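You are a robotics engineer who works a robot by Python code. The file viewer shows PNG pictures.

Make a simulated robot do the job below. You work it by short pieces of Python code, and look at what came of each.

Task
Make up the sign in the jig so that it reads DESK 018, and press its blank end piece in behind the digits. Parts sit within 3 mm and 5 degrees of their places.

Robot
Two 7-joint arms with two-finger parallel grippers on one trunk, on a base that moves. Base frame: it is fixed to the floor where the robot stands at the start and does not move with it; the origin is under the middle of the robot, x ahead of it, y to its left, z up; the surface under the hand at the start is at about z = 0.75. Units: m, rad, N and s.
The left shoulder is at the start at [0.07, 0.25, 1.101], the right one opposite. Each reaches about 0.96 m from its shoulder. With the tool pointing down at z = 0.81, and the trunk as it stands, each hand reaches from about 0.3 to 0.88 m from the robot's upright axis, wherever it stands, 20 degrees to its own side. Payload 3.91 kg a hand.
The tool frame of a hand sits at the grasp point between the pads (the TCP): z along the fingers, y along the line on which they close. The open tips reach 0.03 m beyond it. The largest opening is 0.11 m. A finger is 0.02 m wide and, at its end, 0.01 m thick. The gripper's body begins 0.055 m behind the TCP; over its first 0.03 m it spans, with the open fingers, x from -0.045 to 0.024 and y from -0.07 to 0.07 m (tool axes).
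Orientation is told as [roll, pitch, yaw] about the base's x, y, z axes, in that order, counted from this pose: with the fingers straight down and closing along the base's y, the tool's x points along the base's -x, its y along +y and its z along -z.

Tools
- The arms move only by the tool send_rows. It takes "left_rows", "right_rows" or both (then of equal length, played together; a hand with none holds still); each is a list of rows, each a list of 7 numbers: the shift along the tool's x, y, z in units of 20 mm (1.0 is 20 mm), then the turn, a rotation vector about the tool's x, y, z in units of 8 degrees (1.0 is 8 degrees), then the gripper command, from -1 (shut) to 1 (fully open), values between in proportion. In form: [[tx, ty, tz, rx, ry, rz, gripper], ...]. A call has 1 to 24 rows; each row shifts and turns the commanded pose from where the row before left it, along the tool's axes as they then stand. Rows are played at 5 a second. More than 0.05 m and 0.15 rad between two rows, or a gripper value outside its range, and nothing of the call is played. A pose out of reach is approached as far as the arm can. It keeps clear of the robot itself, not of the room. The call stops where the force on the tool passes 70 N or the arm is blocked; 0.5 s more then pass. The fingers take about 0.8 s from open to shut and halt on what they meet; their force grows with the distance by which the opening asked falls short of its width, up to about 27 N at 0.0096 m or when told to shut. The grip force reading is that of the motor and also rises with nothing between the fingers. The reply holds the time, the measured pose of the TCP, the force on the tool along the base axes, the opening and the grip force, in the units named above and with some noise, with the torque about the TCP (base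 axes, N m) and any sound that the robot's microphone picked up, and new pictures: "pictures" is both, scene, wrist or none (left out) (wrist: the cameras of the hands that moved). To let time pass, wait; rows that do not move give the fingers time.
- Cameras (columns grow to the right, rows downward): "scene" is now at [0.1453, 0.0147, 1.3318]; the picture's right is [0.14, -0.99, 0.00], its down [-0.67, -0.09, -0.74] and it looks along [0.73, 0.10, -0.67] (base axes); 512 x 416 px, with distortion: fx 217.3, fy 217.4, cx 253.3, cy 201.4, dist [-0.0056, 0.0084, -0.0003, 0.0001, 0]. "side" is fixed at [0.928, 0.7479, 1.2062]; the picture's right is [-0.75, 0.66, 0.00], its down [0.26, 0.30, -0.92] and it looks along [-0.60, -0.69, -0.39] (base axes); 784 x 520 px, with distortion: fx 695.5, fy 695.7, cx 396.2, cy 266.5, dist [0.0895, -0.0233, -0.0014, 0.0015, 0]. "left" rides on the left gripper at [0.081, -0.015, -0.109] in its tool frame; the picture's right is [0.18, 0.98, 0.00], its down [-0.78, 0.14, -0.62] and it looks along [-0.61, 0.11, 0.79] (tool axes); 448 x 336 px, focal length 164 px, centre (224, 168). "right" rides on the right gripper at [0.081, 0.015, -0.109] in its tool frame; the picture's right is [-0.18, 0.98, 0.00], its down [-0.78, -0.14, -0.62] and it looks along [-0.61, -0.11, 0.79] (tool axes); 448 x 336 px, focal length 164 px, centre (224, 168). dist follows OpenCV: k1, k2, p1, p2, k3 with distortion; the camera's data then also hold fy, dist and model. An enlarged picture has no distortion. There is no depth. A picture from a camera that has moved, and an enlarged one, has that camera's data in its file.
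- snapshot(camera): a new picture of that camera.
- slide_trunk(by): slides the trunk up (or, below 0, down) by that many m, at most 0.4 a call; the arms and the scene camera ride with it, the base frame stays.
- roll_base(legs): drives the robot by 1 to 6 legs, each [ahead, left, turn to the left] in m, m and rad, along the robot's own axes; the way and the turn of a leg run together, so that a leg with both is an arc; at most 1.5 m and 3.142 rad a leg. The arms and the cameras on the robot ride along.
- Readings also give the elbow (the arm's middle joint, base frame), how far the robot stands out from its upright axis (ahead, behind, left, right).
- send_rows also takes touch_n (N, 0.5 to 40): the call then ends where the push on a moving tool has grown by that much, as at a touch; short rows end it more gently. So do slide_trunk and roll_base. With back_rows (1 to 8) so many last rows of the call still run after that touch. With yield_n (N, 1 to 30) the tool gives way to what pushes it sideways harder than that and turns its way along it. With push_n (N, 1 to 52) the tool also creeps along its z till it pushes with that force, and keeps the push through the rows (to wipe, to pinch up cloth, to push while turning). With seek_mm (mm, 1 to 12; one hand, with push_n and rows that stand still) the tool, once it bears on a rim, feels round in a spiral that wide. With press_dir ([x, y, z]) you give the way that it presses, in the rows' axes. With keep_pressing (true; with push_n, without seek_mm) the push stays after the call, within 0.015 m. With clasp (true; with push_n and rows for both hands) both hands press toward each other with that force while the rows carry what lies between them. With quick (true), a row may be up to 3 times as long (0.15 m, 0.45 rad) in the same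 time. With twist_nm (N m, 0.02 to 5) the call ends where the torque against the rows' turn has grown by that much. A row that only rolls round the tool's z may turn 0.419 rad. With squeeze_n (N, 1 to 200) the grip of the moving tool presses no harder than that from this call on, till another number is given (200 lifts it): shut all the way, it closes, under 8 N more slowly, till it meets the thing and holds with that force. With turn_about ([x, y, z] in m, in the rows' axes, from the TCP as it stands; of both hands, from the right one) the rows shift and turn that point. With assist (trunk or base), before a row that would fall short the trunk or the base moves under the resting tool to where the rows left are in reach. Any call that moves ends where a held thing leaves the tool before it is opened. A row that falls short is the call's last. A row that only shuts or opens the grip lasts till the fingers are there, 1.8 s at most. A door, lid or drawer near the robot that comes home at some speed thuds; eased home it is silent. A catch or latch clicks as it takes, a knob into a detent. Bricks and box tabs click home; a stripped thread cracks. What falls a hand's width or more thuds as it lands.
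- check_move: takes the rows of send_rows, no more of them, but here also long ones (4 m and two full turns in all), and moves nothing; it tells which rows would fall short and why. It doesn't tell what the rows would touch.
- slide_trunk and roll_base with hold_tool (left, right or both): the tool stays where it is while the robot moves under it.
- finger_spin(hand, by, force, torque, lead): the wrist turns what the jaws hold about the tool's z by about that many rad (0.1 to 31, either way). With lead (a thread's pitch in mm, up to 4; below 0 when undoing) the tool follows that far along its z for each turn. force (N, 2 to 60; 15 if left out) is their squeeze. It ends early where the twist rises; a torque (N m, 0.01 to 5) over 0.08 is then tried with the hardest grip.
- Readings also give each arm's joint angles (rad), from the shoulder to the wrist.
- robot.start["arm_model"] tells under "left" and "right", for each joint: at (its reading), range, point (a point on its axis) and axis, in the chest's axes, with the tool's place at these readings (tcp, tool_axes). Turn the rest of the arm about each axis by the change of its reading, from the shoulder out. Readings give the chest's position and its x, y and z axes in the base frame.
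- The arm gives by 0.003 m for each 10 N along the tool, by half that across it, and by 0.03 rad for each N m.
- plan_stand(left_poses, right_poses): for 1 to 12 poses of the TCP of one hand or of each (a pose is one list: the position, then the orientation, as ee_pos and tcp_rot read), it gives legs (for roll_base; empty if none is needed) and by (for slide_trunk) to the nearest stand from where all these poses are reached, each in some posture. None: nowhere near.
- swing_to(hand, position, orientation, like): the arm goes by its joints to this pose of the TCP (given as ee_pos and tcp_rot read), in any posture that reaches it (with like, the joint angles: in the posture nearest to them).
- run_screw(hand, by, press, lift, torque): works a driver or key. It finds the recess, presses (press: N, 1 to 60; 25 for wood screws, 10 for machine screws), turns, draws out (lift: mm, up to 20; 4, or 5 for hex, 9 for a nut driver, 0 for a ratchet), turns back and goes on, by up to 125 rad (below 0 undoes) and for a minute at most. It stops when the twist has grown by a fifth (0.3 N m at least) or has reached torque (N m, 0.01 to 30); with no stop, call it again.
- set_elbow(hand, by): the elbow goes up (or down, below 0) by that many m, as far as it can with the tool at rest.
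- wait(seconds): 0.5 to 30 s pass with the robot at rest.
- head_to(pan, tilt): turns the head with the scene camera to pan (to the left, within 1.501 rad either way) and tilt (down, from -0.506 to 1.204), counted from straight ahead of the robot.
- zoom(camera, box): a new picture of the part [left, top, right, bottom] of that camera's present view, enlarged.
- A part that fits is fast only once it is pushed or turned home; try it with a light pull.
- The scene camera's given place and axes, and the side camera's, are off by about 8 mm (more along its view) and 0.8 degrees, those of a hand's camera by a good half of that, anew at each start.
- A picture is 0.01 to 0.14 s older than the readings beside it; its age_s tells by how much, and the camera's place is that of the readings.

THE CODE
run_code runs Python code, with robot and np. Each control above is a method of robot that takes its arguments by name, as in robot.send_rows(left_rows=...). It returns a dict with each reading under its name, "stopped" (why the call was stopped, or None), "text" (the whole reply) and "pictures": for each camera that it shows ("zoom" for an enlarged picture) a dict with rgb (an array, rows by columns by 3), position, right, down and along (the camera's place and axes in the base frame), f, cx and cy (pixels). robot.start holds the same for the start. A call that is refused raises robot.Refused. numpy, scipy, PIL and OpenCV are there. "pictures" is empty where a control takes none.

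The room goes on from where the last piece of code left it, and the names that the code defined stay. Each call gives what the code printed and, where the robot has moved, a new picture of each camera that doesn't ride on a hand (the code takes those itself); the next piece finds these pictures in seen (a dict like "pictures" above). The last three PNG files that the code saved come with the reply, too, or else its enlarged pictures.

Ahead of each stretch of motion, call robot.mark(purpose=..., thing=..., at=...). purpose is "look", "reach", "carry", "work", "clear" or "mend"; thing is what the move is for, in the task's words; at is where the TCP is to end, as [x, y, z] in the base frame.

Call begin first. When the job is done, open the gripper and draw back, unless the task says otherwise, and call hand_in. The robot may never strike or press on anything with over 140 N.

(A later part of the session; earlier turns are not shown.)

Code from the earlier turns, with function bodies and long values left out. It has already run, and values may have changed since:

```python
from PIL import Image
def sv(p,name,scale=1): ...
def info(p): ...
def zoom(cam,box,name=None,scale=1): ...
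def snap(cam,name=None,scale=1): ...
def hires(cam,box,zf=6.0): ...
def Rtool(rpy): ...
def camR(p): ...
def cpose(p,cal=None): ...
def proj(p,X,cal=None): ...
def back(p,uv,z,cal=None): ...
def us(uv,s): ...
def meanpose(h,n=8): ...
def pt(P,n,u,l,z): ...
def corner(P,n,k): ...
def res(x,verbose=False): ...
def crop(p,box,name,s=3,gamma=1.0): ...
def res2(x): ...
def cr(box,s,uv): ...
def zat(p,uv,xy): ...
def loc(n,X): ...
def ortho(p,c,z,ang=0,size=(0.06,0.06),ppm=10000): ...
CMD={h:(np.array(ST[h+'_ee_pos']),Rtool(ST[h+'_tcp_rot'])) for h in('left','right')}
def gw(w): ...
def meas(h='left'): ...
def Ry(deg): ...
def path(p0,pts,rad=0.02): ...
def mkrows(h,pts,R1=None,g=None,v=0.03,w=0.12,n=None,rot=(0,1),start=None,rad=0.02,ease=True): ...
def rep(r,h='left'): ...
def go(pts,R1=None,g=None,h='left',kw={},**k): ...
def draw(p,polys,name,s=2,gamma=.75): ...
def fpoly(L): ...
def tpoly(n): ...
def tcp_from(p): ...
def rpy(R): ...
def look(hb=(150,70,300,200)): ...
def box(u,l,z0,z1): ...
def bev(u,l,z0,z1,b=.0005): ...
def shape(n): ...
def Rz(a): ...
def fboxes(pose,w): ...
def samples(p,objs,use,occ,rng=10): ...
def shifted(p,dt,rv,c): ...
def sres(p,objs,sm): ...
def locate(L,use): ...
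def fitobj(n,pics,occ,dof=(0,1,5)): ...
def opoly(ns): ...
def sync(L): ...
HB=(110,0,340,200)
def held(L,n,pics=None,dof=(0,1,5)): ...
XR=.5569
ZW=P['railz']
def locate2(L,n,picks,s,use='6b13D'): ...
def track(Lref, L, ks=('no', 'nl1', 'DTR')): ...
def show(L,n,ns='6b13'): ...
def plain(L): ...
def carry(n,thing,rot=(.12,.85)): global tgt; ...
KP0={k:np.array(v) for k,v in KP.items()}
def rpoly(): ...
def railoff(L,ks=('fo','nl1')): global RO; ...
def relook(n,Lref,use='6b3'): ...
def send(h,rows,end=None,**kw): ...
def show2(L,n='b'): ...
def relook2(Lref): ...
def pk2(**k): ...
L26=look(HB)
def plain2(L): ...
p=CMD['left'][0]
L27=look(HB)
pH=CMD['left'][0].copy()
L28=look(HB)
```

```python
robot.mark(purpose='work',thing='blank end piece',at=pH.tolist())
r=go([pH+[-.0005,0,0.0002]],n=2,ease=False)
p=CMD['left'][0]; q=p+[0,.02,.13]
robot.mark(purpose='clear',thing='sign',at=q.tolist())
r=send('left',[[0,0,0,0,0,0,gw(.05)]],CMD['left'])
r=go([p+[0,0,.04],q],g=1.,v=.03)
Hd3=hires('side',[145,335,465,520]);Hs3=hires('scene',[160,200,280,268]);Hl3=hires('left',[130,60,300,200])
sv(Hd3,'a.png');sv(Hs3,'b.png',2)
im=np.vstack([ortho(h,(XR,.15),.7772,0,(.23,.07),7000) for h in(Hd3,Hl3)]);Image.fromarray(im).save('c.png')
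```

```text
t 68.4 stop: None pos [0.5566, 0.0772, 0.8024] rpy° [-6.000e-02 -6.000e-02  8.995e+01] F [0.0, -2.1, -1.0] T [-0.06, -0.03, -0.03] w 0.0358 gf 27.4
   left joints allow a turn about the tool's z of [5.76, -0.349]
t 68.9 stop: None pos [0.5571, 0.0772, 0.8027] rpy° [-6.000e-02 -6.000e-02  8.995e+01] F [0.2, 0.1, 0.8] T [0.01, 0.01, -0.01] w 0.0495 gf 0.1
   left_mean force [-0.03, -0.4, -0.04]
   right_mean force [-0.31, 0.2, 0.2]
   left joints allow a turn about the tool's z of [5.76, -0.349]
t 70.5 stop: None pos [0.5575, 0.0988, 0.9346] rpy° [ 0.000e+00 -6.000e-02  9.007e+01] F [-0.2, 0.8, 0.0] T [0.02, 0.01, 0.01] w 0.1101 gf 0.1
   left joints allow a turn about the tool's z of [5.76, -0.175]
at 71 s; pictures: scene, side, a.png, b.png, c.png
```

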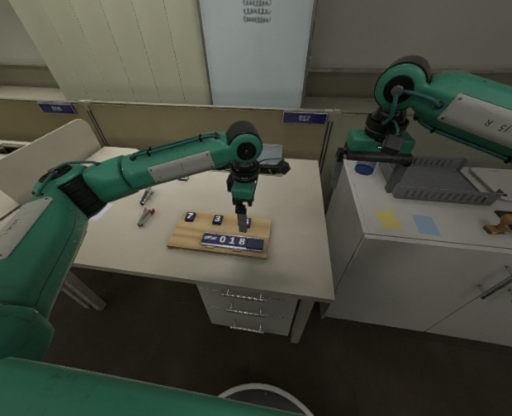

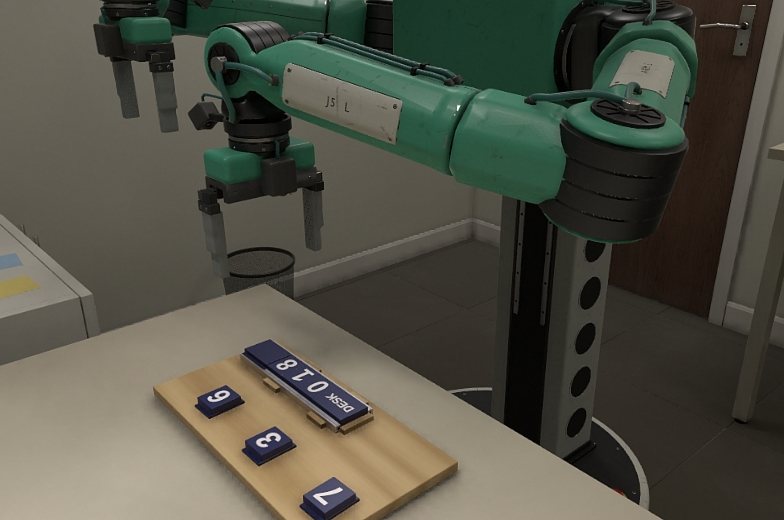

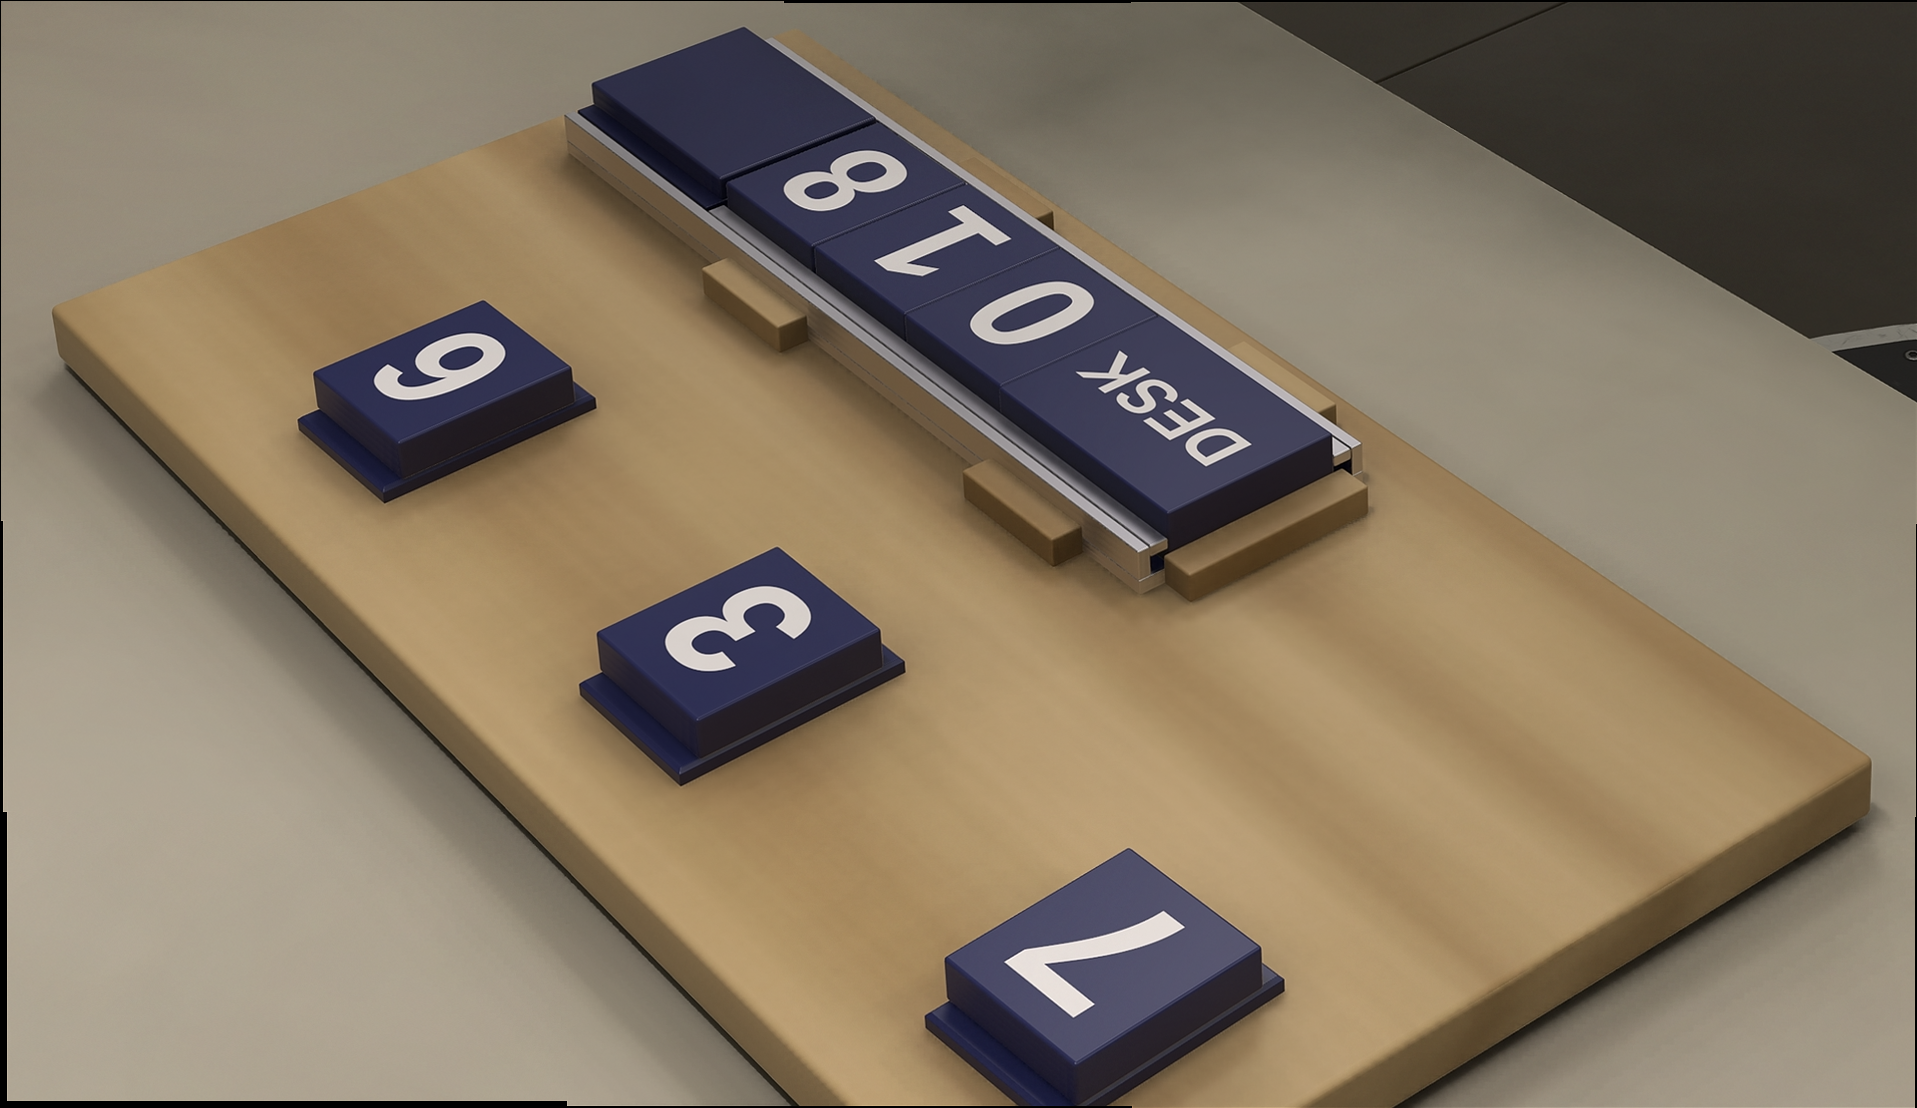

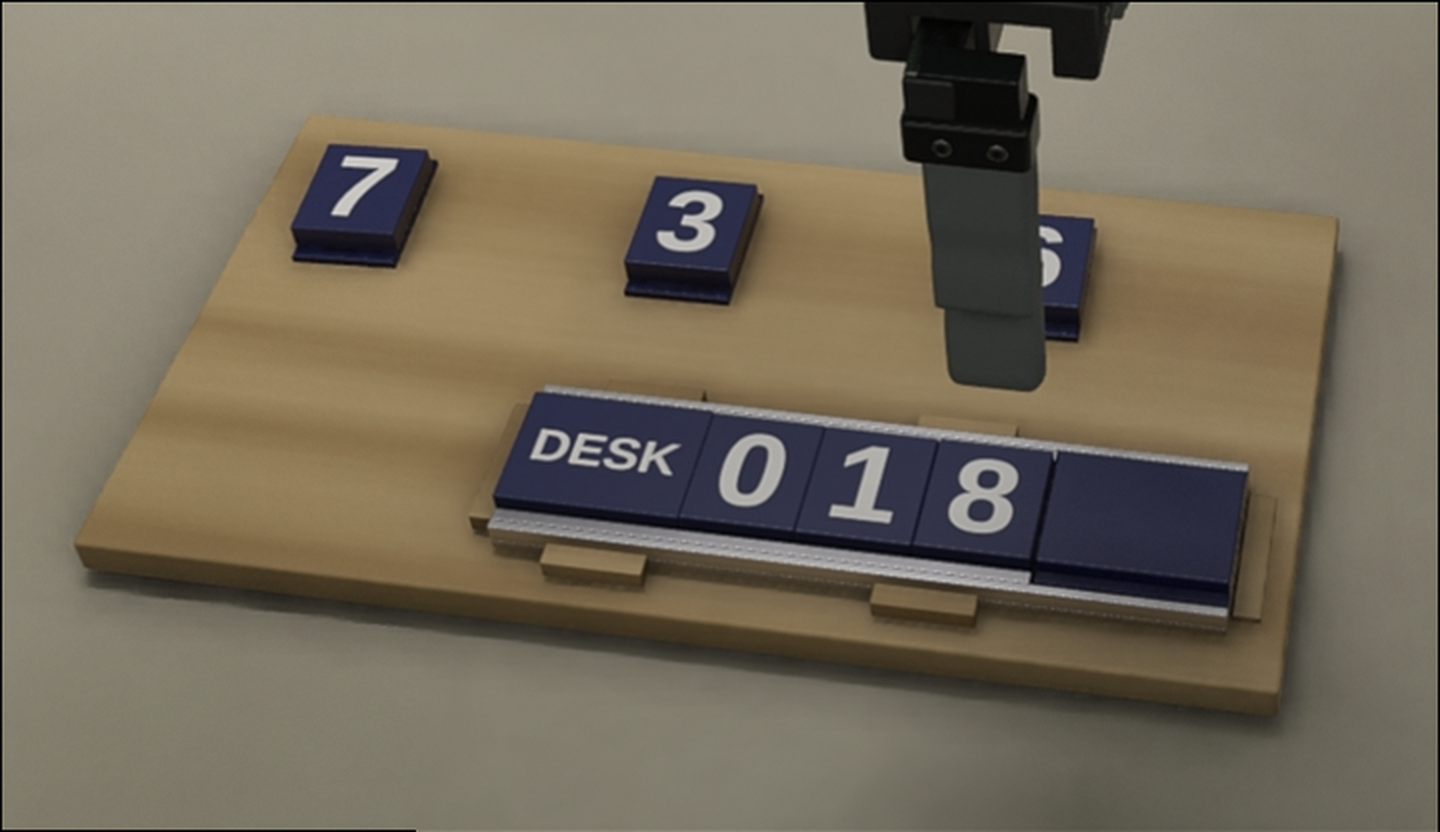

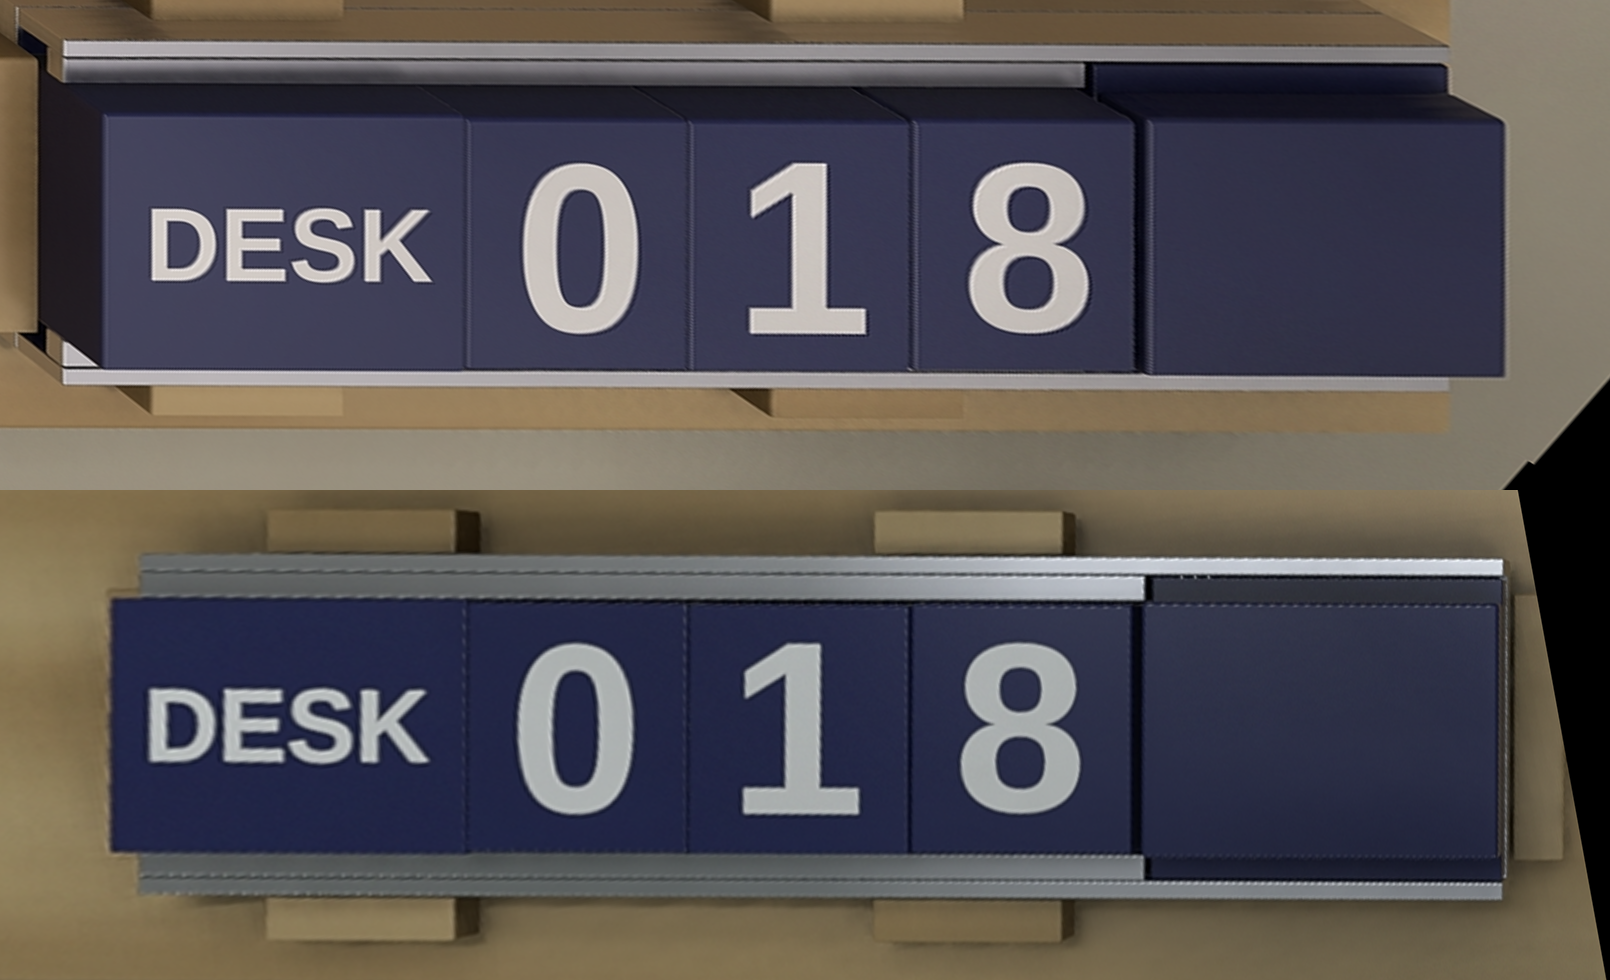

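Request:
hand_in()

```text
Handed in.
```

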